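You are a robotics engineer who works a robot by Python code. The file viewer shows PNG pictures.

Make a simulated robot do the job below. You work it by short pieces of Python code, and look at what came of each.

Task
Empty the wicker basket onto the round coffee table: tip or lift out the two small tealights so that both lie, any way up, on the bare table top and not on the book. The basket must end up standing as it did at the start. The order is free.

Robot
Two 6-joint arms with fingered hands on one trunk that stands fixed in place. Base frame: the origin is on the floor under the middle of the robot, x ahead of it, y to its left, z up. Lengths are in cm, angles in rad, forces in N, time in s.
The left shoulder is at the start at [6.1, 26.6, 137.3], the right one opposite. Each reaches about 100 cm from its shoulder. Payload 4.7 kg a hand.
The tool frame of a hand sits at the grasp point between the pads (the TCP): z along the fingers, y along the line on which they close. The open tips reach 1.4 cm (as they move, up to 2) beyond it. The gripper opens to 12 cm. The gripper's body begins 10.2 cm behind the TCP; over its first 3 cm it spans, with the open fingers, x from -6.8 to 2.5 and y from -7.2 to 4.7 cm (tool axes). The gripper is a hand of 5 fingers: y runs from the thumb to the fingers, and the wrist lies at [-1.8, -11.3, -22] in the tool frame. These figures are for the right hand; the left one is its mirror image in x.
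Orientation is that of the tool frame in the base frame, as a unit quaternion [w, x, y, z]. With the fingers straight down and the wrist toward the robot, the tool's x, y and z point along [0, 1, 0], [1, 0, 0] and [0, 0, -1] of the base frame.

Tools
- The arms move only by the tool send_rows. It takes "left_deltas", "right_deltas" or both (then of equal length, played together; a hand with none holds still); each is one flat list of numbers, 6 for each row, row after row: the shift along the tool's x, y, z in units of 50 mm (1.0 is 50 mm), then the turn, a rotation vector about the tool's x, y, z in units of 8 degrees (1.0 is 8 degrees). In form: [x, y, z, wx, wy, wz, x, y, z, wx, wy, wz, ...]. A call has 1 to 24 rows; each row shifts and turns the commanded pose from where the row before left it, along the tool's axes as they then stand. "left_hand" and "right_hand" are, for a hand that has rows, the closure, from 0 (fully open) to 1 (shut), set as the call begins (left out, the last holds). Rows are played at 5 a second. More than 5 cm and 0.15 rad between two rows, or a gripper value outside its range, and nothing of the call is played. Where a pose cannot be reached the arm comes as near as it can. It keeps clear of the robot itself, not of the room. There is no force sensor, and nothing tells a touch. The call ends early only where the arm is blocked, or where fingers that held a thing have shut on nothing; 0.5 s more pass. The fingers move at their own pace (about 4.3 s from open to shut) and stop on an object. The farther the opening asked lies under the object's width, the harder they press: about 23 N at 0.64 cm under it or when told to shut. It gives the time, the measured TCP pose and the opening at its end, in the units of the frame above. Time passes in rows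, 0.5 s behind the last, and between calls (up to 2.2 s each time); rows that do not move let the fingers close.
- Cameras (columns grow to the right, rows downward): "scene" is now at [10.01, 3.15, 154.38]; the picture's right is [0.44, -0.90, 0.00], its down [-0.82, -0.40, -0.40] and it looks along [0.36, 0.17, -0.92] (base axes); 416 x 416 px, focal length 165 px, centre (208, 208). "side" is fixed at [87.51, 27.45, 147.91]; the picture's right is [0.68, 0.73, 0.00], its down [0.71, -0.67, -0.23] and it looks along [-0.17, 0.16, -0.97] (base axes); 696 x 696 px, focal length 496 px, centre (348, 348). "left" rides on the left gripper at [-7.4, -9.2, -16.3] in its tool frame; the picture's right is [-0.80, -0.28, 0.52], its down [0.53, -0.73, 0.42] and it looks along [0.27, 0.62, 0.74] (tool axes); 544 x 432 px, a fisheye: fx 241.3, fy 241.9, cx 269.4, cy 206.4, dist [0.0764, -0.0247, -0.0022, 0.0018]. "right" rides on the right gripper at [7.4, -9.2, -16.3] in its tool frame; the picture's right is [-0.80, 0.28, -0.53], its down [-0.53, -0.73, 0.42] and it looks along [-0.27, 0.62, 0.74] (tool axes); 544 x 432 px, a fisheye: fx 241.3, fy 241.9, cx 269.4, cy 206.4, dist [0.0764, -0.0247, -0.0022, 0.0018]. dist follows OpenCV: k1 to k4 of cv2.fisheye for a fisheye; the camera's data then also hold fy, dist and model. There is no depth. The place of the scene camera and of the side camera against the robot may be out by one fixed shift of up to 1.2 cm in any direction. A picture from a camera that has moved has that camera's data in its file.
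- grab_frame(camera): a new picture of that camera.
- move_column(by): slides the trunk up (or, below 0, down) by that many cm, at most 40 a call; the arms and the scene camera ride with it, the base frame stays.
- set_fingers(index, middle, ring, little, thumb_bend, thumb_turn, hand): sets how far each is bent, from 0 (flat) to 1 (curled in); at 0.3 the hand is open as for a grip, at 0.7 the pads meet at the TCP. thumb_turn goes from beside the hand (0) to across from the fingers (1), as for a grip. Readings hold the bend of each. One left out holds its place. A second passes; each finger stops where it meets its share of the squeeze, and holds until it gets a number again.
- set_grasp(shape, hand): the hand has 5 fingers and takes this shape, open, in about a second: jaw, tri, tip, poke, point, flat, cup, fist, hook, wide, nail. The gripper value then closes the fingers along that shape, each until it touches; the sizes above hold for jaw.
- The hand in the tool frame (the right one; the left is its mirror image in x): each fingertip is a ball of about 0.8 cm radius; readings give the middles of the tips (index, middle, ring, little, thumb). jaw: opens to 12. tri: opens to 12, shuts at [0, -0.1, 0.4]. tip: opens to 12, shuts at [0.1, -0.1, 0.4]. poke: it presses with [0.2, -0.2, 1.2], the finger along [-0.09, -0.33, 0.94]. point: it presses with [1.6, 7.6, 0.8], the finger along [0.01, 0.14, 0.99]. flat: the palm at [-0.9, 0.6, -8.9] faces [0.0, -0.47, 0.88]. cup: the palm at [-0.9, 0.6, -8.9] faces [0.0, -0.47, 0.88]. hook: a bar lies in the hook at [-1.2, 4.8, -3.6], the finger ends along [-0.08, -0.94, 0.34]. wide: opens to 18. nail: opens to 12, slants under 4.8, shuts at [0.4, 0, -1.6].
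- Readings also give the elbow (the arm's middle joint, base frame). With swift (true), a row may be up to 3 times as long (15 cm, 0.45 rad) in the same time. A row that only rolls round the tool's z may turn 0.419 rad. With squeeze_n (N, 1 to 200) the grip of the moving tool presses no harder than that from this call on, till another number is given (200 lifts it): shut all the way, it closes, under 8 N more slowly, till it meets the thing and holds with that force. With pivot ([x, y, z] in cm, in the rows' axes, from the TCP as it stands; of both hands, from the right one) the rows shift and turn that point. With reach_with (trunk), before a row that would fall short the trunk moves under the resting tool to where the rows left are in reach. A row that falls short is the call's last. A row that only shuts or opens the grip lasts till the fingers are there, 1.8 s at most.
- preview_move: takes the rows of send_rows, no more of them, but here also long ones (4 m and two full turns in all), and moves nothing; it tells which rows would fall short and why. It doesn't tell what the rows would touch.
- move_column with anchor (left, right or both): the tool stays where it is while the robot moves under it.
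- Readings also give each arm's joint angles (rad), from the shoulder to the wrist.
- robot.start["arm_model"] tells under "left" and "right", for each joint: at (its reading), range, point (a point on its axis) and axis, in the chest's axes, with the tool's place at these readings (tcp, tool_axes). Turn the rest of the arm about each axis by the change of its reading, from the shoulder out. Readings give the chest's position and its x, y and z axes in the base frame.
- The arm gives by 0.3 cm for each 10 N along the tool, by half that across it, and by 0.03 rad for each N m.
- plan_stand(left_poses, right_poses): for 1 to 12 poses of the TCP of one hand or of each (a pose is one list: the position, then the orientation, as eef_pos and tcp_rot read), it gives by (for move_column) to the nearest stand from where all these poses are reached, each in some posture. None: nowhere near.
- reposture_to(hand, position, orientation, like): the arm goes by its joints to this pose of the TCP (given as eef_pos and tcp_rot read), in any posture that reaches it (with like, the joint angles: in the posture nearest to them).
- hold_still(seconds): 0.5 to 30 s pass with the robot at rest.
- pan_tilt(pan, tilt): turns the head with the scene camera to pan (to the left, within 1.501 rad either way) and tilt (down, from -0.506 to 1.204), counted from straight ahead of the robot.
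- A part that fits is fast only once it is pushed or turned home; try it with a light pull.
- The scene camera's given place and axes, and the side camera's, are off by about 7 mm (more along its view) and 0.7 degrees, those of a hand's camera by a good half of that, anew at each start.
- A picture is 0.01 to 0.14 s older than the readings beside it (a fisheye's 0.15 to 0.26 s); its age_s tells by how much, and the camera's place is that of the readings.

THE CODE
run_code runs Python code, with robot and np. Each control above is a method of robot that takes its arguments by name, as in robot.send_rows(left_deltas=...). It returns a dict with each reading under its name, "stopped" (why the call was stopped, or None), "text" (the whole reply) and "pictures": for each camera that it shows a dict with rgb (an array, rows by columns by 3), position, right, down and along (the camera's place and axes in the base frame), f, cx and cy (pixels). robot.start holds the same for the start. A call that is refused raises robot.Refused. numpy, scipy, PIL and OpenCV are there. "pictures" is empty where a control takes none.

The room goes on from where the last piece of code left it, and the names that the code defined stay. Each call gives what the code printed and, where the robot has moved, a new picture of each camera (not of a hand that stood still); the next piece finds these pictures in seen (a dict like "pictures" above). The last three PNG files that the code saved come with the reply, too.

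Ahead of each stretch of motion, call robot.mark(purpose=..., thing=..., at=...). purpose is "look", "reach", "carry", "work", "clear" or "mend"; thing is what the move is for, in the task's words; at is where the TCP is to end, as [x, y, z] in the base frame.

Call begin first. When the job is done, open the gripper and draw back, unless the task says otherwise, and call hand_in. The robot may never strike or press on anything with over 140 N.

Request:
begin()

```text
The code runs in /workdir/runs/start0.
t: 0.0
left_eef_pos: [34.1, 45.52, 66.43]
left_tcp_rot: [0.0, 0.707, 0.707, 0.001]
left_width: 11.94
left_shape: jaw
left_bend: [0.3, 0.3, 0.3, 0.3, 0.3, 0.97]
left_fingertips: [[-0.67, 6.83, 0.41], [1.34, 6.73, 0.51], [3.31, 6.94, 0.02], [5.14, 6.78, -2.23], [-0.07, -6.94, 0.26]]
left_joint angles: [-0.391, 0.417, 0.0, 1.662, 0.506, -0.642, -0.129]
left_elbow: [-6.85, 43.46, 100.29]
right_eef_pos: [70.31, 1.84, 67.15]
right_tcp_rot: [0.001, 0.707, 0.707, 0.0]
right_width: 11.95
right_shape: jaw
right_bend: [0.3, 0.3, 0.3, 0.3, 0.3, 0.97]
right_fingertips: [[0.71, 6.78, 0.34], [-1.31, 6.74, 0.51], [-3.3, 6.95, -0.08], [-5.12, 6.64, -2.23], [-0.05, -6.88, 0.3]]
right_joint angles: [0.843, -0.257, 0.0, 0.134, -0.796, -0.438, 1.028]
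right_elbow: [37.79, -11.02, 110.53]
trunk travel left (down, up): [-84.8, 9.2]
chest position: [-0.85, 0.24, 137.43]
chest axes: [[1.0, 0.0, 0.0066], [0.0, 1.0, -0.0015], [-0.0066, 0.0015, 1.0]]
head pan, tilt: [0.454, 1.162]
at 0 s; pictures: scene, right, left, side
```

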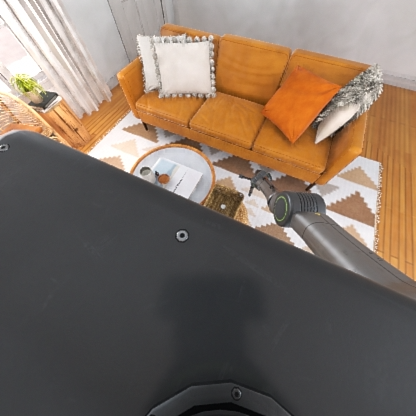

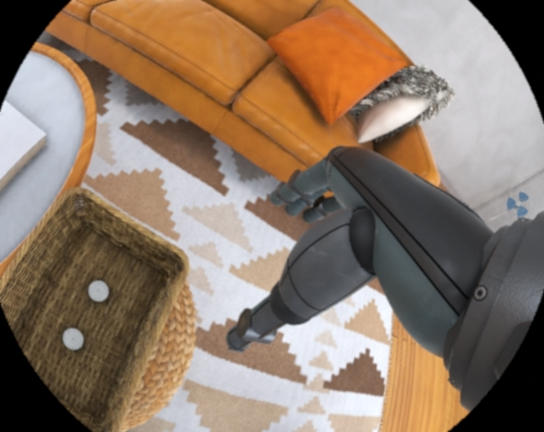

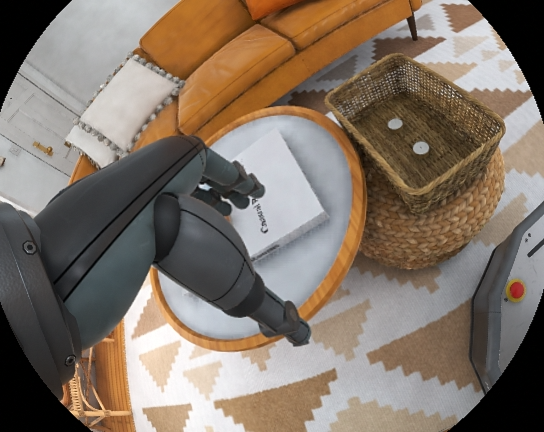

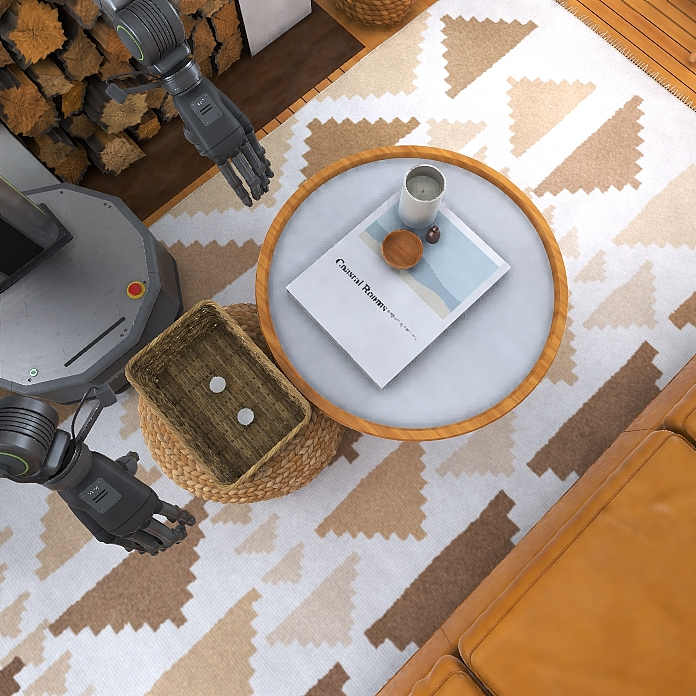

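```python
import numpy as np, cv2
from PIL import Image
S=robot.start
print(S.keys())
for k,p in S['pictures'].items():
    print(k,{a:(b if a!='rgb' else b.shape) for a,b in p.items()})
print(S['arm_model'])
def crop(p,box,scale,name):
    im=Image.fromarray(p['rgb']).crop(box)
    im=im.resize((im.width*scale,im.height*scale),Image.BICUBIC); im.save(name)
P=S['pictures']
crop(P['side'],(110,280,350,520),4,'a.png')
crop(P['left'],(310,40,530,240),4,'b.png')
crop(P['right'],(0,170,220,432),4,'c.png')
```

```text
dict_keys(['stopped', 'text', 't', 'left_eef_pos', 'left_tcp_rot', 'left_width', 'left_shape', 'left_bend', 'left_fingertips', 'left_joint angles', 'left_elbow', 'right_eef_pos', 'right_tcp_rot', 'right_width', 'right_shape', 'right_bend', 'right_fingertips', 'right_joint angles', 'right_elbow', 'trunk travel left (down, up)', 'chest position', 'chest axes', 'head pan, tilt', 'pictures', 'arm_model'])
scene {'position': array([ 10.01,   3.15, 154.38]), 'right': array([ 0.4388, -0.8986,  0.0042]), 'down': array([-0.8218, -0.4032, -0.4025]), 'along': array([ 0.3633,  0.1731, -0.9154]), 'f': 165.2, 'cx': 208.0, 'cy': 208.0, 'age_s': 0.054, 'rgb': (416, 416, 3)}
right {'position': array([61.06,  9.35, 83.42]), 'right': array([ 0.2789, -0.8032,  0.5263]), 'down': array([-0.7322, -0.5324, -0.4246]), 'along': array([ 0.6213, -0.267 , -0.7367]), 'f': 241.3, 'cx': 269.4, 'cy': 206.4, 'fy': 241.9, 'dist': array([ 0.0764, -0.0247, -0.0022,  0.0018]), 'model': 'fisheye', 'age_s': 0.158, 'rgb': (432, 544, 3)}
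left {'position': array([24.67, 38.07, 82.66]), 'right': array([-0.2785, -0.8039, -0.5255]), 'down': array([-0.7311,  0.5322, -0.4268]), 'along': array([ 0.6228,  0.2653, -0.736 ]), 'f': 241.3, 'cx': 269.4, 'cy': 206.4, 'fy': 241.9, 'dist': array([ 0.0764, -0.0247, -0.0022,  0.0018]), 'model': 'fisheye', 'age_s': 0.232, 'rgb': (432, 544, 3)}
side {'position': array([ 87.51,  27.45, 147.91]), 'right': array([0.6837, 0.7297, 0.    ]), 'down': array([ 0.7103, -0.6655, -0.2294]), 'along': array([-0.1674,  0.1568, -0.9733]), 'f': 495.5, 'cx': 348.0, 'cy': 348.0, 'age_s': 0.051, 'rgb': (696, 696, 3)}
{'left': {'at': [-0.39043, 0.41748, 0.0, 1.66155, 0.50649, -0.64228, -0.12863], 'range': [[-1.15192, 2.96706], [-0.40143, 2.56563], [0.0, 0.0], [0.03491, 2.51327], [-2.86234, 2.86234], [-2.00713, 2.00713], [-3.00197, 3.00197]], 'point': [[7.9, 18.93, -0.35], [7.06, 26.43, -0.17], [2.14, 31.36, -10.92], [-6.33, 43.22, -37.21], [2.65, 45.31, -43.07], [23.78, 47.03, -49.55], [27.05, 47.04, -53.97]], 'axis': [[-0.002, -0.9549, -0.2969], [0.9223, 0.113, -0.3695], [0.0, 0.0, 0.0], [-0.0473, -0.9161, -0.3981], [-0.9533, -0.0777, 0.2919], [0.1034, -0.9919, 0.0738], [-0.5934, -0.002, 0.8049]], 'slides': [False, False, False, False, False, False, False], 'tcp': [34.89, 45.3, -71.7], 'tool_axes': [[-0.0001, 1.0, 0.0024], [0.9999, 0.0001, -0.0105], [-0.0105, 0.0024, -0.9999]]}, 'right': {'at': [0.84264, -0.25604, 0.0, 0.13404, -0.79535, -0.43808, 1.02835], 'range': [[-1.15192, 2.96706], [-0.40143, 2.56563], [0.0, 0.0], [0.03491, 2.51327], [-2.86234, 2.86234], [-2.00713, 2.00713], [-3.00197, 3.00197]], 'point': [[7.9, -19.33, -0.4], [9.58, -26.66, 0.29], [17.64, -22.33, -8.67], [38.62, -11.51, -27.29], [44.18, -8.27, -36.11], [60.0, -0.18, -49.38], [63.26, -0.17, -53.81]], 'axis': [[0.0019, -0.9558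, 0.2941], [-0.6702, -0.2195, -0.709], [0.0, 0.0, 0.0], [0.3934, -0.9151, -0.0885], [0.7133, 0.3646, -0.5986], [0.6896, -0.5175, 0.5066], [0.5929, 0.0017, -0.8053]], 'slides': [False, False, False, False, False, False, False], 'tcp': [71.09, 1.65, -71.53], 'tool_axes': [[0.0002, 1.0, 0.0023], [0.9999, -0.0002, -0.0111], [-0.0111, 0.0023, -0.9999]]}}
at 0 s; pictures: a.png, b.png, c.png
```

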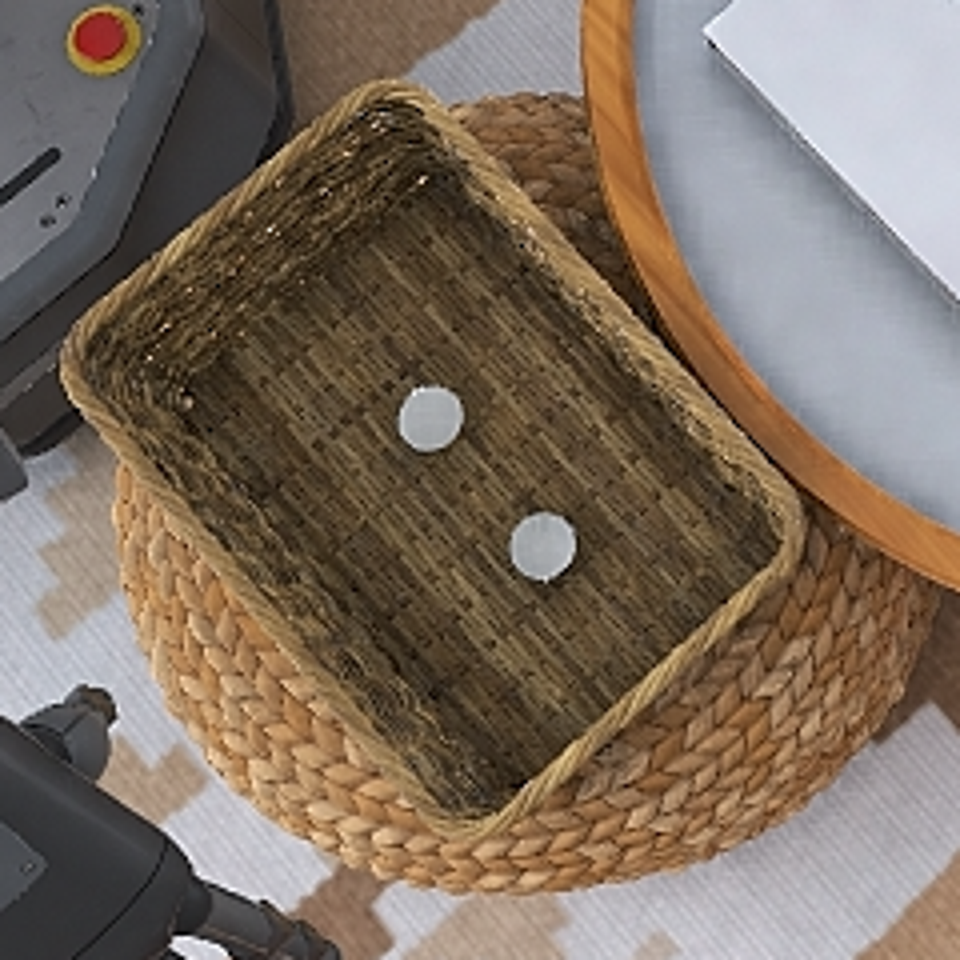

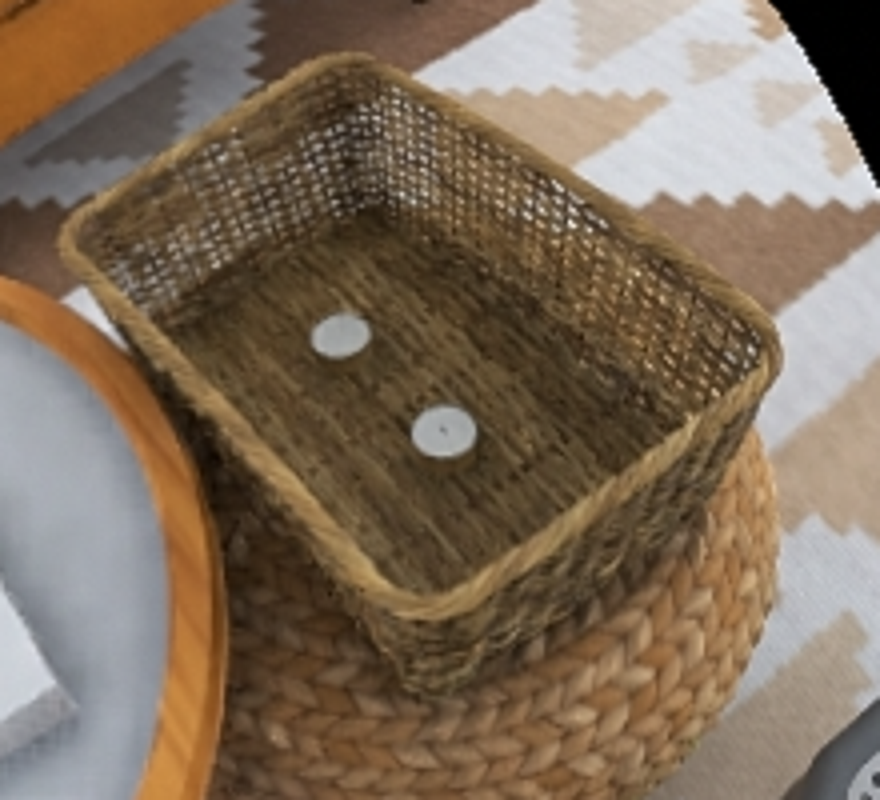

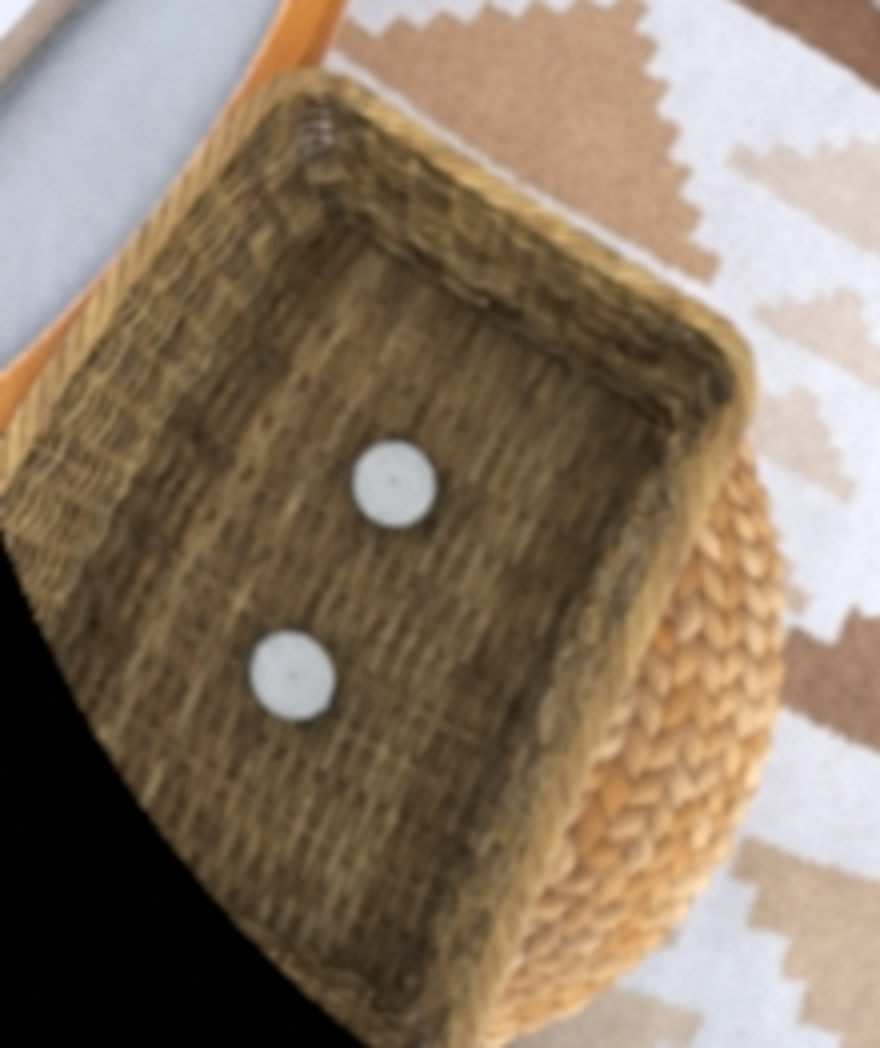

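```python
def ray(p,uv):
    u,v=uv
    if p.get('model')=='fisheye':
        K=np.array([[p['f'],0,p['cx']],[0,p['fy'],p['cy']],[0,0,1.]])
        xd=(u-p['cx'])/p['f']; yd=(v-p['cy'])/p['fy']; td=np.hypot(xd,yd)
        k=p['dist']; th=td
        for i in range(30):
            f=th*(1+k[0]*th**2+k[1]*th**4+k[2]*th**6+k[3]*th**8)-td
            df=1+3*k[0]*th**2+5*k[1]*th**4+7*k[2]*th**6+9*k[3]*th**8
            th-=f/df
        d=np.array([np.sin(th)*xd/max(td,1e-9),np.sin(th)*yd/max(td,1e-9),np.cos(th)])
    else:
        d=np.array([(u-p['cx'])/p['f'],(v-p['cy'])/p['f'],1.])
    w=d[0]*np.array(p['right'])+d[1]*np.array(p['down'])+d[2]*np.array(p['along'])
    return np.array(p['position'],float),w/np.linalg.norm(w)
def proj(p,X):
    d=np.array(X,float)-p['position']; x,y,z=d@p['right'],d@p['down'],d@p['along']
    if p.get('model')=='fisheye':
        r=np.hypot(x,y); th=np.arctan2(r,z); k=p['dist']
        td=th*(1+k[0]*th**2+k[1]*th**4+k[2]*th**6+k[3]*th**8)
        return np.array([p['cx']+p['f']*td*x/r,p['cy']+p['fy']*td*y/r])
    return np.array([p['cx']+p['f']*x/z,p['cy']+p['f']*y/z])
def tri(obs):
    A=np.zeros((3,3));b=np.zeros(3);rs=[ray(p,uv) for p,uv in obs]
    for o,d in rs:
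        M=np.eye(3)-np.outer(d,d);A+=M;b+=M@o
    X=np.linalg.solve(A,b)
    return X,[round(float(np.linalg.norm(np.cross(X-o,d))),2) for o,d in rs]
def onz(p,uv,z):
    o,d=ray(p,uv);return o+d*(z-o[2])/d[2]
def blob(p,uv,r=14,th=None):
    im=p['rgb'].astype(float); u,v=int(uv[0]),int(uv[1])
    sub=im[v-r:v+r+1,u-r:u+r+1,2]
    t=th or (sub[r,r]+np.percentile(sub,15))/2
    m=(sub>t).astype(np.uint8); n,l=cv2.connectedComponents(m)
    from scipy.ndimage import binary_fill_holes
    lab=np.bincount(l[r-2:r+3,r-2:r+3].ravel())[1:].argmax()+1
    m=binary_fill_holes(l==lab); ys,xs=np.nonzero(m)
    return np.array([xs.mean()+u-r,ys.mean()+v-r]),2*np.sqrt(m.sum()/np.pi),4*np.sqrt(np.linalg.eigvalsh(np.cov(xs,ys)))
np.set_printoptions(precision=2,suppress=True)
pts={'A':{'side':(217,385),'left':(421,148),'right':(73,339)},'B':{'side':(245,416),'left':(395,124),'right':(98,291)}}
for n,d in pts.items():
    obs=[]
    for c,uv in d.items():
        b=blob(P[c],uv); print(n,c,b); obs.append((P[c],b[0]))
    print(n,tri(obs), tri(obs[:2]),tri(obs[1:]),tri([obs[0],obs[2]]))
def s(u,v): return (110+u/4-.5,280+v/4-.5)
def l(u,v): return (310+u/4-.5,40+v/4-.5)
def r(u,v): return (u/4-.5,170+v/4-.5)
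print('far-left',tri([(P['side'],s(795,530)),(P['left'],l(70,235)),(P['right'],r(310,82))]))
print('far-right',tri([(P['side'],s(475,825)),(P['left'],l(350,62)),(P['right'],r(740,360))]))
print('near-left',tri([(P['side'],s(390,90)),(P['left'],l(420,608))]))
print('near-right',tri([(P['side'],s(70,360)),(P['left'],l(772,345))]))
crop(P['side'],(240,130,590,460),3,'a.png')
crop(P['left'],(140,90,400,360),4,'b.png')
crop(P['scene'],(110,120,290,250),6,'c.png')
```

```text
A side (array([217.26, 384.09]), np.float64(16.273715780512877), array([15.6 , 17.11]))
A left (array([420.47, 147.32]), np.float64(14.755472278097805), array([13.18, 16.61]))
A right (array([ 72.68, 338.52]), np.float64(21.43920417481474), array([20.25, 22.76]))
A (array([54.01, 16.92, 35.96]), [1.0, 0.33, 0.75]) (array([53.97, 17.44, 36.57]), [0.58, 0.58]) (array([54.08, 16.37, 35.92]), [0.24, 0.24]) (array([52.72, 17.22, 30.32]), [0.43, 0.43])
B side (array([245.27, 416.  ]), np.float64(16.774562271083887), array([16.39, 17.28]))
B left (array([394.72, 123.29]), np.float64(12.6156626101008), array([10.72, 15.  ]))
B right (array([ 98.04, 290.51]), np.float64(20.65272978291924), array([20.32, 21.07]))
B (array([63.82, 16.93, 36.06]), [0.97, 0.37, 0.7]) (array([63.82, 17.36, 36.52]), [0.61, 0.61]) (array([63.76, 16.43, 36.22]), [0.26, 0.26]) (array([63.48, 17.19, 32.23]), [0.51, 0.51])
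far-left (array([74.21, 27.62, 45.57]), [1.08, 0.56, 0.85])
far-right (array([73.86,  6.27, 45.97]), [1.1, 0.79, 0.33])
near-left (array([41.59, 28.07, 46.24]), [0.59, 0.59])
near-right (array([41.65,  6.73, 46.44]), [0.41, 0.41])
at 0 s; pictures: a.png, b.png, c.png
```

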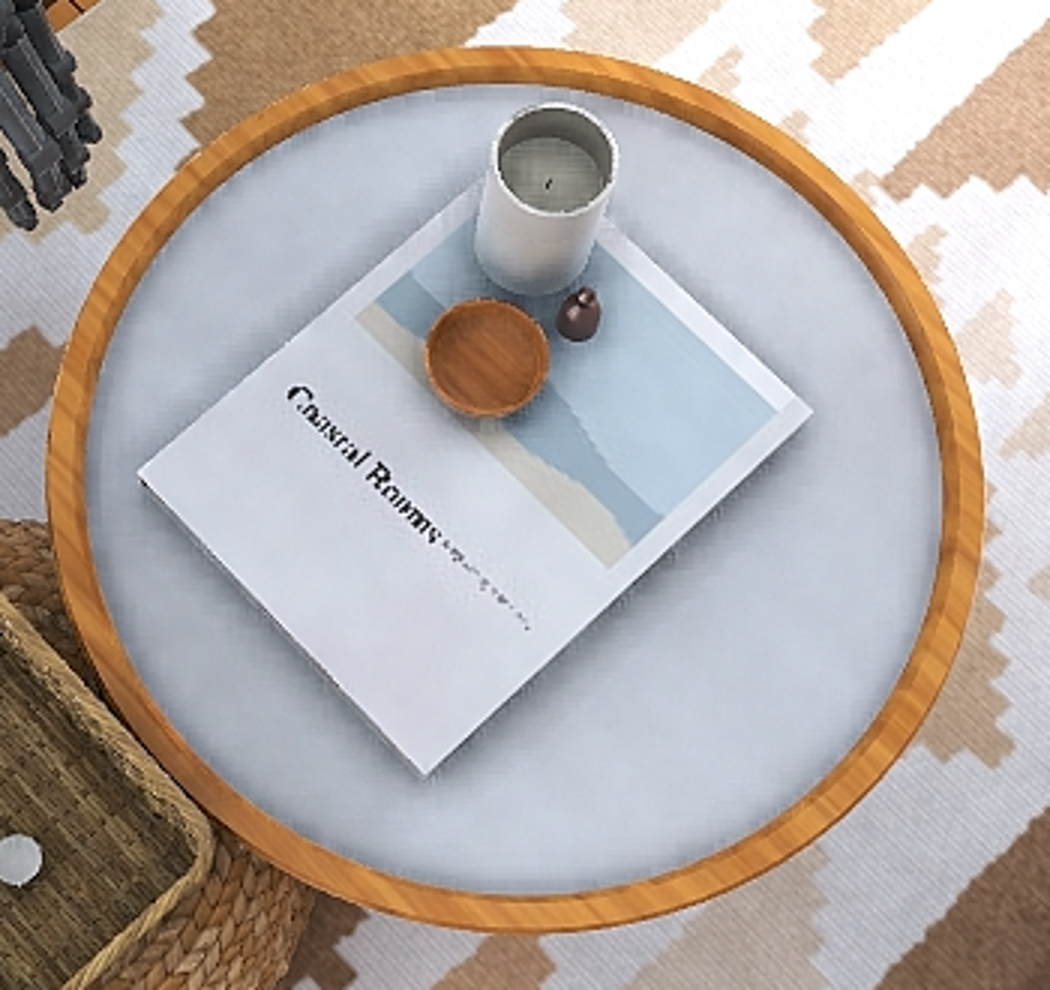

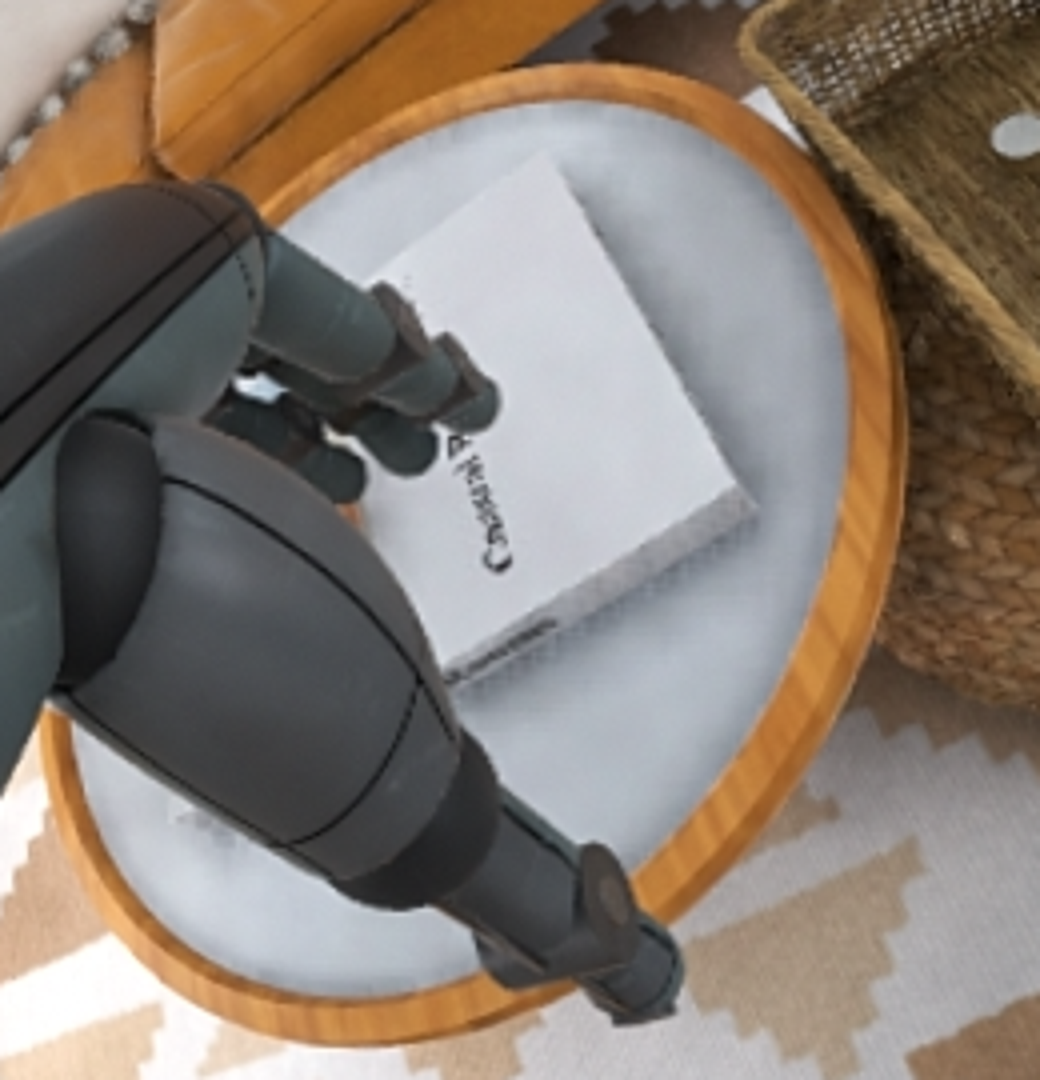

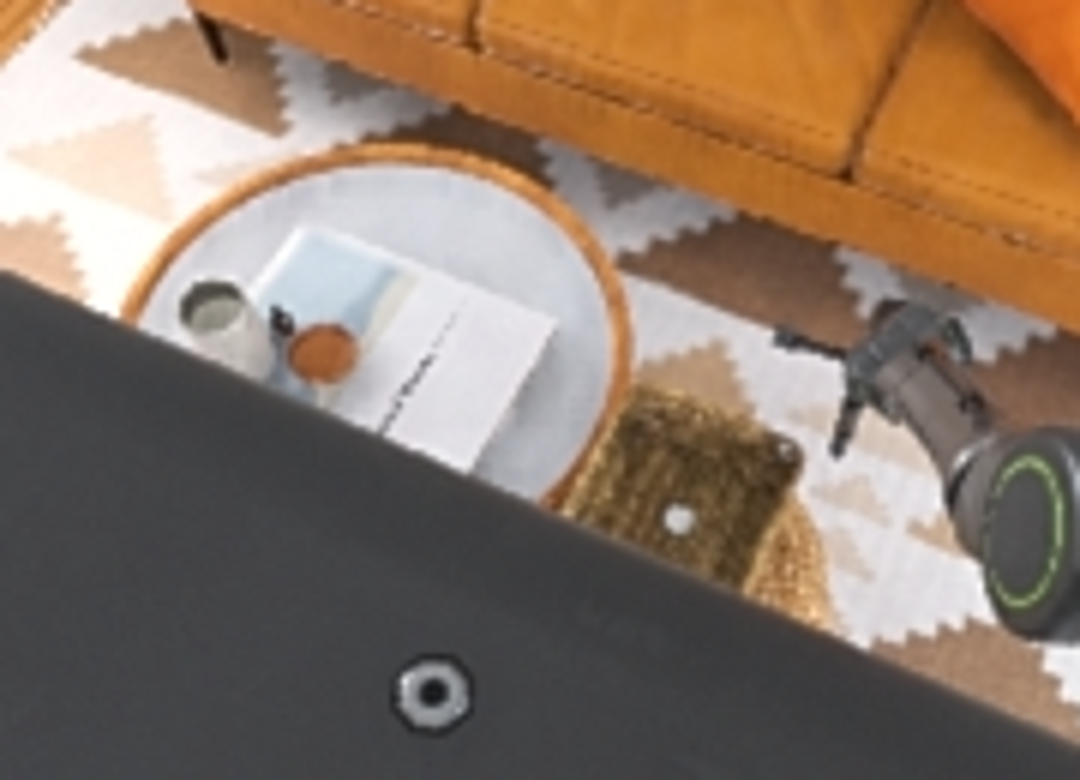

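```python
def s2(u,v): return (240+u/3-.5,130+v/3-.5)
def l2(u,v): return (140+u/4-.5,90+v/4-.5)
def c2(u,v): return (110+u/6-.5,120+v/6-.5)
b1=tri([(P['side'],s2(138,472)),(P['left'],l2(738,485))]);print(b1)
b2=tri([(P['side'],s2(425,775)),(P['left'],l2(545,150)),(P['right'],(46,134)),(P['scene'],c2(556,320))]);print(b2)
print(tri([(P['left'],l2(545,150)),(P['right'],(46,134))]))
b3=tri([(P['side'],s2(814,410)),(P['scene'],c2(303,225))]);print(b3)
# book bottom corner
for z in (38,39,40,41,42): print(z,onz(P['left'],l2(757,512),z))
def circ(X):
    X=np.array(X)[:,:2];A=np.c_[2*X,np.ones(len(X))];c=np.linalg.lstsq(A,(X**2).sum(1),rcond=None)[0];R=np.sqrt(c[2]+c[:2]@c[:2]);return c[:2],round(R,2),round(np.std(np.linalg.norm(X-c[:2],axis=1)),2)
so=[s2(*x) for x in [(46,480),(510,45),(985,520),(540,932),(200,152),(835,170),(870,790),(110,700)]]
si=[s2(*x) for x in [(87,480),(500,85),(942,520),(540,893),(200,207),(800,795),(145,690)]]
lo=[l2(*x) for x in [(600,62),(907,420),(350,1047),(42,730),(800,150),(870,640),(690,910),(350,145)]]
li=[l2(*x) for x in [(580,100),(848,400),(350,997),(75,740),(770,185),(790,650),(660,850),(350,180)]]
for z in (37,38,39,40,41,42,43):
    print(z,circ([onz(P['side'],u,z) for u in so]),circ([onz(P['left'],u,z) for u in lo]),circ([onz(P['side'],u,z) for u in si]),circ([onz(P['left'],u,z) for u in li]))
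crop(P['left'],(375,105,445,175),12,'a.png')
crop(P['right'],(0,30,130,280),4,'b.png')
crop(P['side'],(40,370,220,570),5,'c.png')
```

```text
(array([49.69, 42.97, 43.19]), [0.75, 0.75])
(array([80.57, 42.57, 42.57]), [1.03, 0.74, 0.84, 0.26])
(array([80.01, 41.84, 43.2 ]), [0.57, 0.57])
(array([80.79, 84.91, 39.93]), [0.9, 0.9])
38 [50.8  42.56 38.  ]
39 [50.21 42.46 39.  ]
40 [49.63 42.36 40.  ]
41 [49.04 42.26 41.  ]
42 [48.46 42.15 42.  ]
37 (array([66.88, 67.36]), np.float64(37.08), np.float64(0.04)) (array([71.78, 66.71]), np.float64(39.34), np.float64(0.32)) (array([67.13, 66.81]), np.float64(33.73), np.float64(0.11)) (array([70.7 , 66.15]), np.float64(35.07), np.float64(0.19))
38 (array([67.06, 67.  ]), np.float64(36.74), np.float64(0.04)) (array([70.75, 66.08]), np.float64(38.48), np.float64(0.32)) (array([67.31, 66.45]), np.float64(33.43), np.float64(0.11)) (array([69.69, 65.54]), np.float64(34.3), np.float64(0.19))
39 (array([67.25, 66.64]), np.float64(36.41), np.float64(0.04)) (array([69.72, 65.45]), np.float64(37.62), np.float64(0.31)) (array([67.5, 66.1]), np.float64(33.12), np.float64(0.11)) (array([68.68, 64.92]), np.float64(33.53), np.float64(0.18))
40 (array([67.44, 66.28]), np.float64(36.07), np.float64(0.04)) (array([68.68, 64.83]), np.float64(36.76), np.float64(0.3)) (array([67.68, 65.74]), np.float64(32.82), np.float64(0.11)) (array([67.68, 64.31]), np.float64(32.76), np.float64(0.18))
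41 (array([67.62, 65.92]), np.float64(35.74), np.float64(0.04)) (array([67.65, 64.2 ]), np.float64(35.89), np.float64(0.29)) (array([67.87, 65.39]), np.float64(32.51), np.float64(0.11)) (array([66.67, 63.69]), np.float64(31.99), np.float64(0.17))
42 (array([67.81, 65.56]), np.float64(35.4), np.float64(0.04)) (array([66.62, 63.57]), np.float64(35.03), np.float64(0.29)) (array([68.05, 65.03]), np.float64(32.21), np.float64(0.11)) (array([65.66, 63.08]), np.float64(31.23), np.float64(0.17))
43 (array([67.99, 65.2 ]), np.float64(35.07), np.float64(0.04)) (array([65.59, 62.94]), np.float64(34.17), np.float64(0.28)) (array([68.23, 64.68]), np.float64(31.91), np.float64(0.11)) (array([64.65, 62.46]), np.float64(30.46), np.float64(0.17))
at 0 s; pictures: a.png, b.png, c.png
```

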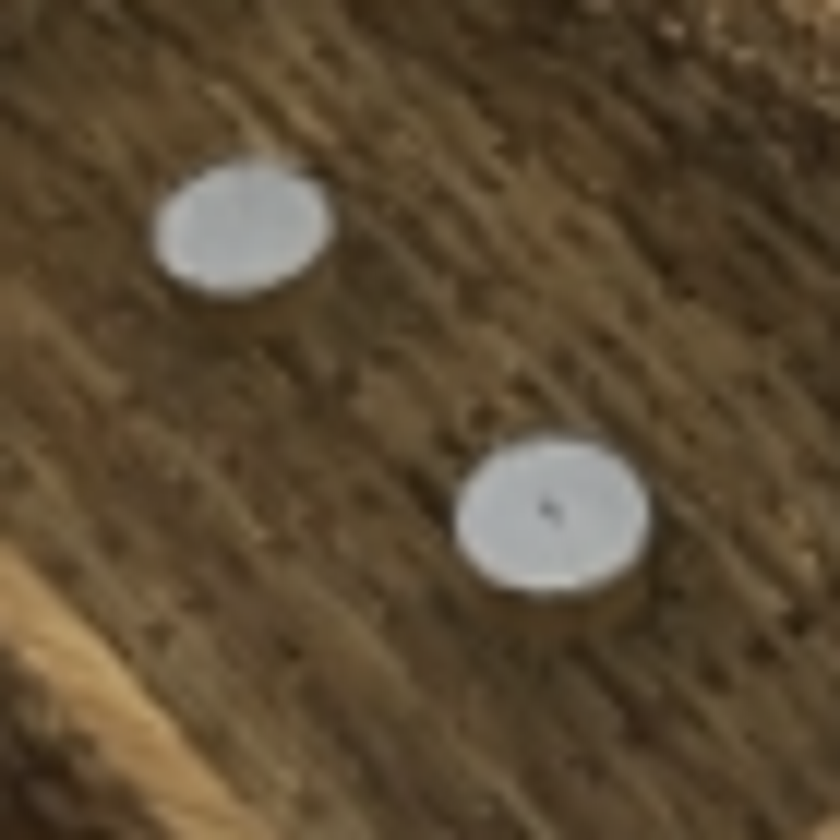

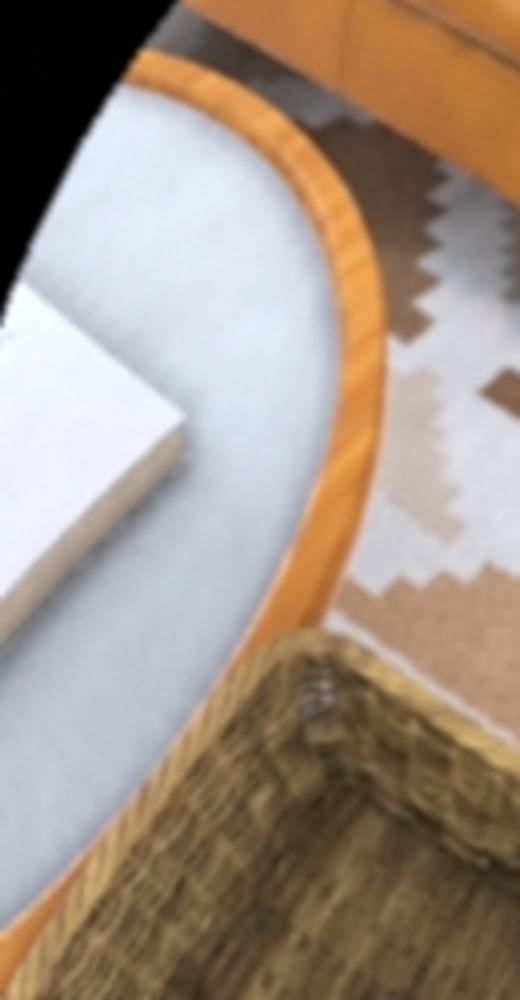

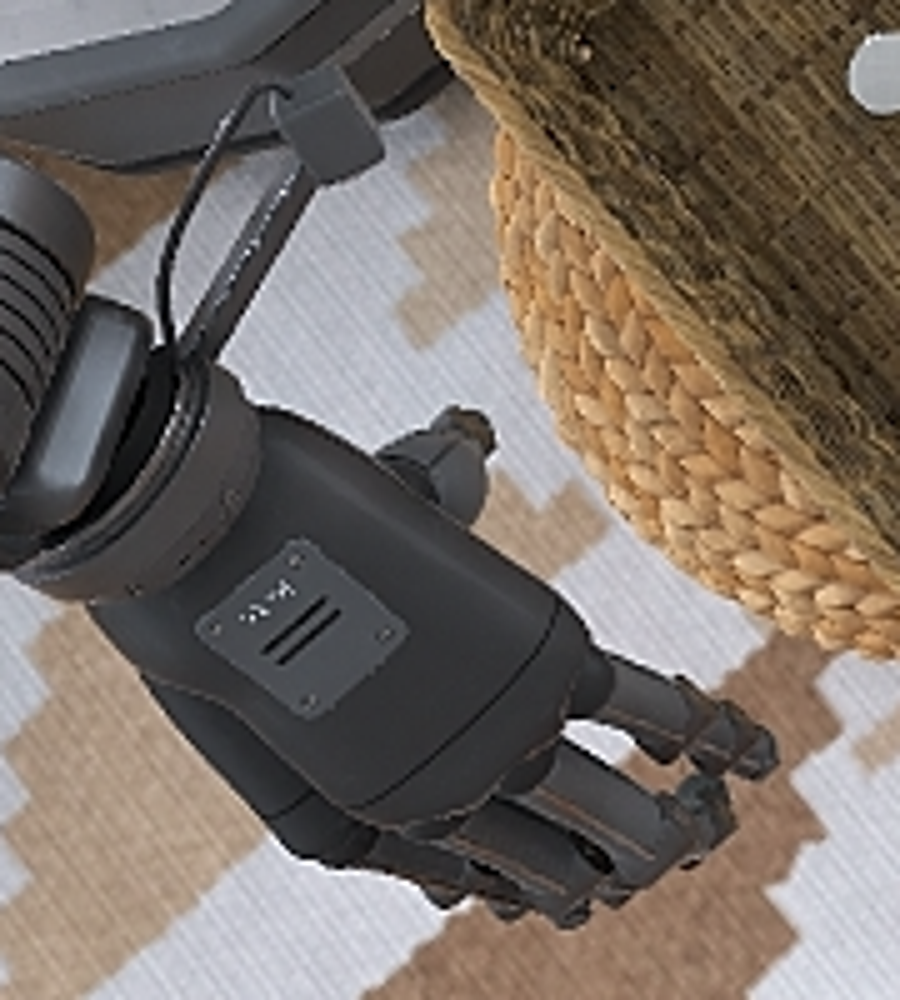

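```python
from scipy.spatial.transform import Rotation as Rot, Slerp
from scipy.optimize import least_squares
def q2R(q): return Rot.from_quat([q[1],q[2],q[3],q[0]])
def R2q(R): q=R.as_quat(); return [float(q[3]),float(q[0]),float(q[1]),float(q[2])]
RD=Rot.from_matrix(np.array([[0,1,0],[1,0,0],[0,0,-1.]]).T)
def ori(yaw): return Rot.from_euler('z',yaw,degrees=True)*RD
AM=S['arm_model']
def fk(h,q,dz=0):
    m=AM[h];R=np.eye(3);t=np.zeros(3);pts=[]
    for a0,p,ax,qi in zip(m['at'],m['point'],m['axis'],q):
        p=np.array(p);pts.append(R@p+t)
        Ri=Rot.from_rotvec(np.array(ax)*(qi-a0)).as_matrix()
        t=t+R@(p-Ri@p);R=R@Ri
    C=np.array(S['chest axes']).T;c=np.array(S['chest position'])+[0,0,dz]
    return C@(R@np.array(m['tcp'])+t)+c,Rot.from_matrix(C@R@np.array(m['tool_axes']).T),[C@p+c for p in pts]
def ik(h,pos,R,dz,q0=None):
    q0=np.array(q0 if q0 is not None else AM[h]['at'])
    def f(q):
        p,r,_=fk(h,q,dz);return np.r_[p-pos,30*(r*R.inv()).as_rotvec(),q[2]]
    s=least_squares(f,q0);return s.x,round(s.cost,3),fk(h,s.x,dz)[2][3]
print(fk('left',AM['left']['at'])[0])
for dz in (-22,-25,-28):
    print(dz)
    for pos,yaw in [((54,16.5,36.3),0),((63.8,16.5,36.3),0),((63.8,16.5,36.3),-15),((63.8,16.5,52),0),((43,58,42),45),((43,66,42),45),((43,60,42),80),((63,37,42),0),((71,37,42),0),((88,52,42),20)]:
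        print(pos,yaw,ik('left',np.array(pos),ori(yaw),dz))
    print('right',ik('right',np.array(S['right_eef_pos']),ori(0),dz))
print(robot.plan_stand(left_poses=[[54,16.5,36.3]+R2q(ori(0)),[63.8,16.5,36.3]+R2q(ori(0)),[43,58,42]+R2q(ori(45)),[43,66,42]+R2q(ori(45)),[71,37,42]+R2q(ori(0))])['text'])
```

```text
[34.51 45.43 65.89]
-22
(54, 16.5, 36.3) 0 (array([ 0.08, -0.13,  0.  ,  1.12, -0.23, -0.56,  0.15]), np.float64(0.0), array([13.57, 21.15, 73.14]))
(63.8, 16.5, 36.3) 0 (array([ 0.38, -0.07, -0.  ,  0.72, -0.26, -0.45,  0.32]), np.float64(0.0), array([25.52, 22.65, 76.45]))
(63.8, 16.5, 36.3) -15 (array([ 0.39, -0.02,  0.  ,  0.7 ,  0.2 , -0.44, -0.29]), np.float64(0.0), array([26.38, 24.43, 76.71]))
(63.8, 16.5, 52) 0 (array([ 0.24, -0.11, -0.  ,  1.43, -0.16, -1.01,  0.1 ]), np.float64(0.0), array([19.85, 21.4 , 74.49]))
(43, 58, 42) 45 (array([-0.14,  0.46,  0.  ,  1.37, -0.05, -0.79,  0.94]), np.float64(0.0), array([ 4.08, 45.67, 76.83]))
(43, 66, 42) 45 (array([-0.09,  0.58,  0.  ,  1.19,  0.11, -0.66,  0.87]), np.float64(0.0), array([ 6.19, 50.14, 79.29]))
(43, 60, 42) 80 (array([-0.02,  0.42, -0.  ,  1.29, -0.24, -1.17,  1.51]), np.float64(0.0), array([ 9.2 , 43.97, 75.98]))
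(63, 37, 42) 0 (array([ 0.25,  0.24,  0.  ,  1.05,  0.31, -0.66, -0.09]), np.float64(0.0), array([21.15, 36.32, 75.71]))
(71, 37, 42) 0 (array([ 0.51,  0.25,  0.  ,  0.62,  0.41, -0.49, -0.19]), np.float64(0.0), array([31.64, 35.15, 80.62]))
(88, 52, 42) 20 (array([ 0.78,  0.36,  0.  ,  0.17,  0.17, -0.26,  0.3 ]), np.float64(76.97), array([40.96, 37.36, 89.85]))
right (array([ 1.71, -0.32,  0.  , -1.02, -1.71, -0.09,  2.42]), np.float64(0.0), array([ 43.24,   0.18, 117.92]))
-25
(54, 16.5, 36.3) 0 (array([ 0.05, -0.14, -0.  ,  1.26, -0.21, -0.66,  0.09]), np.float64(0.0), array([12.14, 20.56, 70.03]))
(63.8, 16.5, 36.3) 0 (array([ 0.32, -0.08, -0.  ,  0.92, -0.21, -0.59,  0.23]), np.float64(0.0), array([23.23, 22.52, 72.51]))
(63.8, 16.5, 36.3) -15 (array([ 0.33, -0.03, -0.  ,  0.9 ,  0.15, -0.58, -0.26]), np.float64(0.0), array([24.04, 24.45, 72.68]))
(63.8, 16.5, 52) 0 (array([ 0.24, -0.12,  0.  ,  1.52, -0.16, -1.1 ,  0.09]), np.float64(0.0), array([19.91, 21.15, 71.55]))
(43, 58, 42) 45 (array([-0.17,  0.49,  0.  ,  1.48, -0.02, -0.88,  0.94]), np.float64(0.0), array([ 2.99, 46.78, 74.5 ]))
(43, 66, 42) 45 (array([-0.13,  0.62,  0.  ,  1.31,  0.14, -0.74,  0.88]), np.float64(0.0), array([ 4.76, 51.39, 77.2 ]))
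(43, 60, 42) 80 (array([-0.05,  0.44, -0.  ,  1.4 , -0.21, -1.25,  1.48]), np.float64(0.0), array([ 8.15, 44.96, 73.4 ]))
(63, 37, 42) 0 (array([ 0.22,  0.25,  0.  ,  1.18,  0.29, -0.76, -0.05]), np.float64(0.0), array([20.07, 36.9 , 72.51]))
(71, 37, 42) 0 (array([ 0.45,  0.26,  0.  ,  0.82,  0.34, -0.63, -0.1 ]), np.float64(0.0), array([29.47, 35.96, 76.46]))
(88, 52, 42) 20 (array([ 0.81,  0.38, -0.  ,  0.17,  0.2 , -0.3 ,  0.26]), np.float64(57.131), array([41.69, 37.61, 87.88]))
right (array([ 1.79, -0.32,  0.  , -1.07, -1.71, -0.06,  2.45]), np.float64(0.0), array([ 42.44,   1.06, 117.45]))
-28
(54, 16.5, 36.3) 0 (array([ 0.02, -0.16, -0.  ,  1.38, -0.19, -0.76,  0.05]), np.float64(0.0), array([11.11, 19.96, 67.02]))
(63.8, 16.5, 36.3) 0 (array([ 0.28, -0.09,  0.  ,  1.07, -0.19, -0.7 ,  0.19]), np.float64(0.0), array([21.74, 22.29, 68.99]))
(63.8, 16.5, 36.3) -15 (array([ 0.3 , -0.04,  0.  ,  1.05,  0.13, -0.7 , -0.24]), np.float64(0.0), array([22.53, 24.36, 69.1 ]))
(63.8, 16.5, 52) 0 (array([ 0.25, -0.12,  0.  ,  1.6 , -0.16, -1.19,  0.07]), np.float64(0.0), array([20.24, 20.94, 68.67]))
(43, 58, 42) 45 (array([-0.18,  0.52, -0.  ,  1.58,  0.01, -0.96,  0.94]), np.float64(0.0), array([ 2.17, 48.01, 72.27]))
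(43, 66, 42) 45 (array([-0.16,  0.66, -0.  ,  1.41,  0.17, -0.82,  0.9 ]), np.float64(0.0), array([ 3.64, 52.74, 75.28]))
(43, 60, 42) 80 (array([-0.07,  0.47, -0.  ,  1.5 , -0.17, -1.34,  1.47]), np.float64(0.0), array([ 7.38, 46.05, 70.91]))
(63, 37, 42) 0 (array([ 0.21,  0.27,  0.  ,  1.29,  0.28, -0.85, -0.02]), np.float64(0.0), array([19.37, 37.52, 69.46]))
(71, 37, 42) 0 (array([ 0.42,  0.27, -0.  ,  0.97,  0.31, -0.75, -0.06]), np.float64(0.0), array([28.19, 36.66, 72.91]))
(88, 52, 42) 20 (array([ 0.84,  0.39,  0.  ,  0.17,  0.24, -0.33,  0.22]), np.float64(40.985), array([42.42, 37.87, 86.  ]))
right (array([ 1.86, -0.32,  0.  , -1.12, -1.5 , -0.02,  2.26]), np.float64(0.0), array([ 41.54,   1.82, 116.87]))
by: -30.0
at 0 s; pictures: scene, side
```

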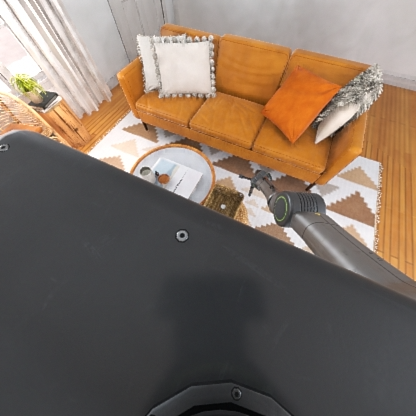

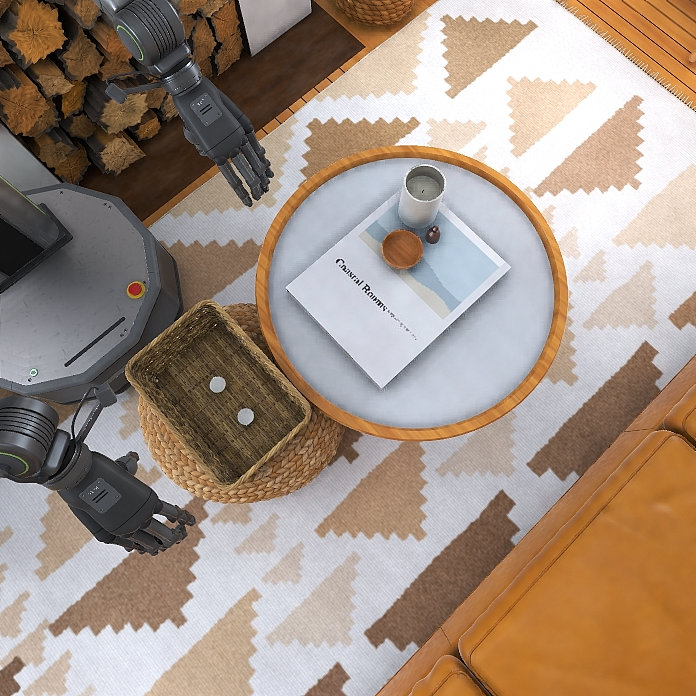

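```python
def ik(h,pos,R,dz,q0=None):
    q0=np.array(q0 if q0 is not None else AM[h]['at'])
    rg=np.array(AM[h]['range']);rg[2]=[-1e-3,1e-3]
    def f(q):
        p,r,_=fk(h,q,dz);return np.r_[p-pos,30*(r*R.inv()).as_rotvec(),q[2]]
    s=least_squares(f,q0,bounds=(rg[:,0],rg[:,1]));return s.x,round(s.cost,3),fk(h,s.x,dz)[2][3]
q=np.array(AM['right']['at']);q[3]=.5
for dz in (-3,-8,-14,-20,-25,-30):
    o=ik('right',fk('right',AM['right']['at'])[0],ori(0),dz,q);q=o[0];print(dz,o)
for z in (66,60): print(ik('left',np.array([54,16.5,z]),ori(0),0))
for dz in (-15,-25): print(ik('left',np.array(S['left_eef_pos']),ori(0),dz))
def rows_from(p0,R0,poses):
    out=[]
    for p,R in poses:
        out+=list(R0.inv().apply(np.array(p)-p0)/5)+list(np.degrees((R0.inv()*R).as_rotvec())/8)
        p0,R0=np.array(p),R
    return [float(x) for x in out]
def line(p0,R0,p1,R1,n):
    sl=Slerp([0,1],Rot.concatenate([R0,R1]));out=[]
    for i in range(1,n+1):
        t=i/n; u=0.5*t+0.5*(3*t*t-2*t**3)
        out.append((np.array(p0)+(np.array(p1)-np.array(p0))*u,sl(min(u,1))))
    return out
p0=np.array(S['left_eef_pos']);R0=q2R(S['left_tcp_rot'])
print(robot.preview_move(left_deltas=rows_from(p0,R0,line(p0,R0,[54,16.5,66],ori(0),10)))['text'])
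```

```text
-3 (array([ 0.63, -0.28, -0.  ,  0.63, -0.57, -0.67,  0.63]), np.float64(0.0), array([ 32.08, -12.08, 101.91]))
-8 (array([ 0.56, -0.31, -0.  ,  0.9 , -0.5 , -0.85,  0.46]), np.float64(0.0), array([ 29.51, -11.46,  95.46]))
-14 (array([ 0.53, -0.34,  0.  ,  1.12, -0.47, -1.03,  0.35]), np.float64(0.0), array([ 28.33, -10.45,  89.22]))
-20 (array([ 0.54, -0.36, -0.  ,  1.28, -0.46, -1.19,  0.28]), np.float64(0.0), array([28.36, -9.46, 83.71]))
-25 (array([ 0.57, -0.38, -0.  ,  1.39, -0.45, -1.31,  0.24]), np.float64(0.0), array([29.08, -8.76, 79.52]))
-30 (array([ 0.62, -0.38,  0.  ,  1.47, -0.45, -1.44,  0.22]), np.float64(0.0), array([30.35, -8.24, 75.63]))
(array([ 0.01, -0.17, -0.  ,  1.44, -0.19, -0.81,  0.03]), np.float64(0.0), array([10.68, 19.6 , 95.04]))
(array([ 0.06, -0.14, -0.  ,  1.2 , -0.22, -0.62,  0.11]), np.float64(0.0), array([12.71, 20.82, 95.07]))
(array([-0.48,  0.65, -0.  ,  2.13,  0.46, -0.93,  0.24]), np.float64(0.0), array([-9.59, 51.68, 91.32]))
(array([-0.49,  0.92, -0.  ,  2.36,  0.5 , -1.05,  0.55]), np.float64(0.0), array([-7.47, 59.94, 89.06]))
every row is in reach
left fingertips at the last pose, as now bent (base frame): [[60.8, 15.7, 65.5], [60.8, 17.7, 65.4], [60.9, 19.7, 65.9], [60.7, 21.5, 68.1], [47.1, 16.4, 65.6]]
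at 0 s; pictures: scene, side
```

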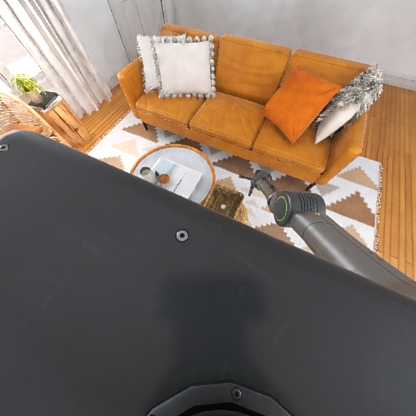

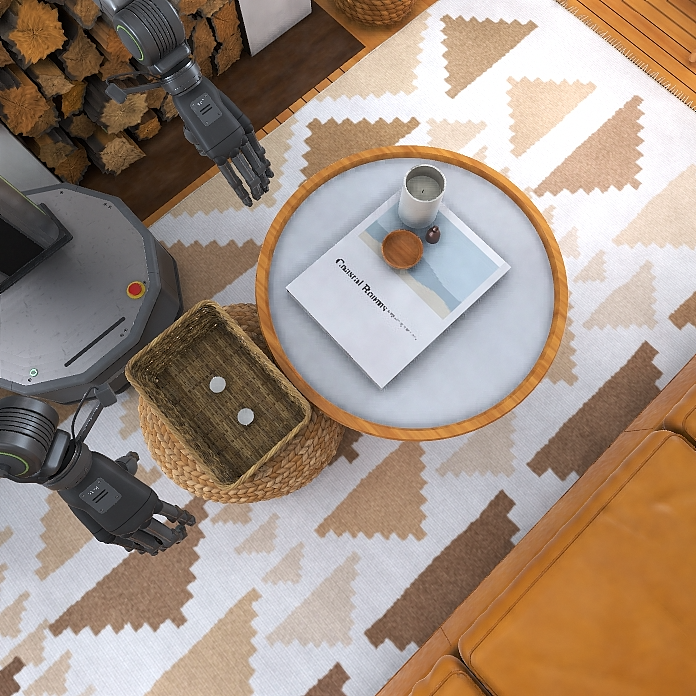

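```python
def show(r,h='left'):
    print('t',r['t'],'stopped',r['stopped'])
    for k in ('eef_pos','tcp_rot','width','bend','fingertips','joint angles'): print(k,r.get(h+'_'+k))
    print('right',r.get('right_eef_pos'),r.get('chest position'))
def tips(r,h='left'): return q2R(r[h+'_tcp_rot']).apply(np.array(r[h+'_fingertips']))+np.array(r[h+'_eef_pos'])
robot.mark(purpose='reach',thing='nearer tealight in the wicker basket',at=[54,16.4,68])
r=robot.set_grasp(shape='tri',hand='left');show(r)
p0=np.array(r['left_eef_pos']);R0=q2R(r['left_tcp_rot'])
r=robot.send_rows(left_deltas=rows_from(p0,R0,line(p0,R0,[54,16.4,68],ori(0),11)),left_hand=0.45);show(r)
```

```text
t 0.9 stopped None
eef_pos [33.96, 45.54, 66.51]
tcp_rot [0.001, 0.707, 0.707, 0.001]
width 11.86
bend [0.31, 0.3, 0.94, 0.92, 0.31, 0.97]
fingertips [[-0.98, 6.82, 0.39], [0.93, 6.82, 0.47], [3.03, -0.78, -6.28], [4.43, -1.01, -6.72], [0.05, -6.92, 0.15]]
joint angles [-0.391, 0.417, 0.0, 1.663, 0.508, -0.641, -0.129]
right [70.24, 1.79, 67.16] [-0.89, 0.24, 137.43]
t 4.4 stopped None
eef_pos [53.65, 17.01, 67.72]
tcp_rot [0.0, 0.707, 0.707, 0.001]
width 6.61
bend [0.48, 0.48, 0.95, 0.96, 0.48, 1.0]
fingertips [[-1.0, 4.07, 0.53], [1.01, 4.05, 0.46], [2.95, -0.77, -6.57], [4.34, -0.89, -7.24], [-0.1, -4.22, 0.46]]
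joint angles [0.01, -0.162, 0.0, 1.475, -0.178, -0.845, 0.024]
right [70.26, 1.88, 67.29] [-0.75, 0.09, 137.51]
at 4 s; pictures: scene, left, side
```

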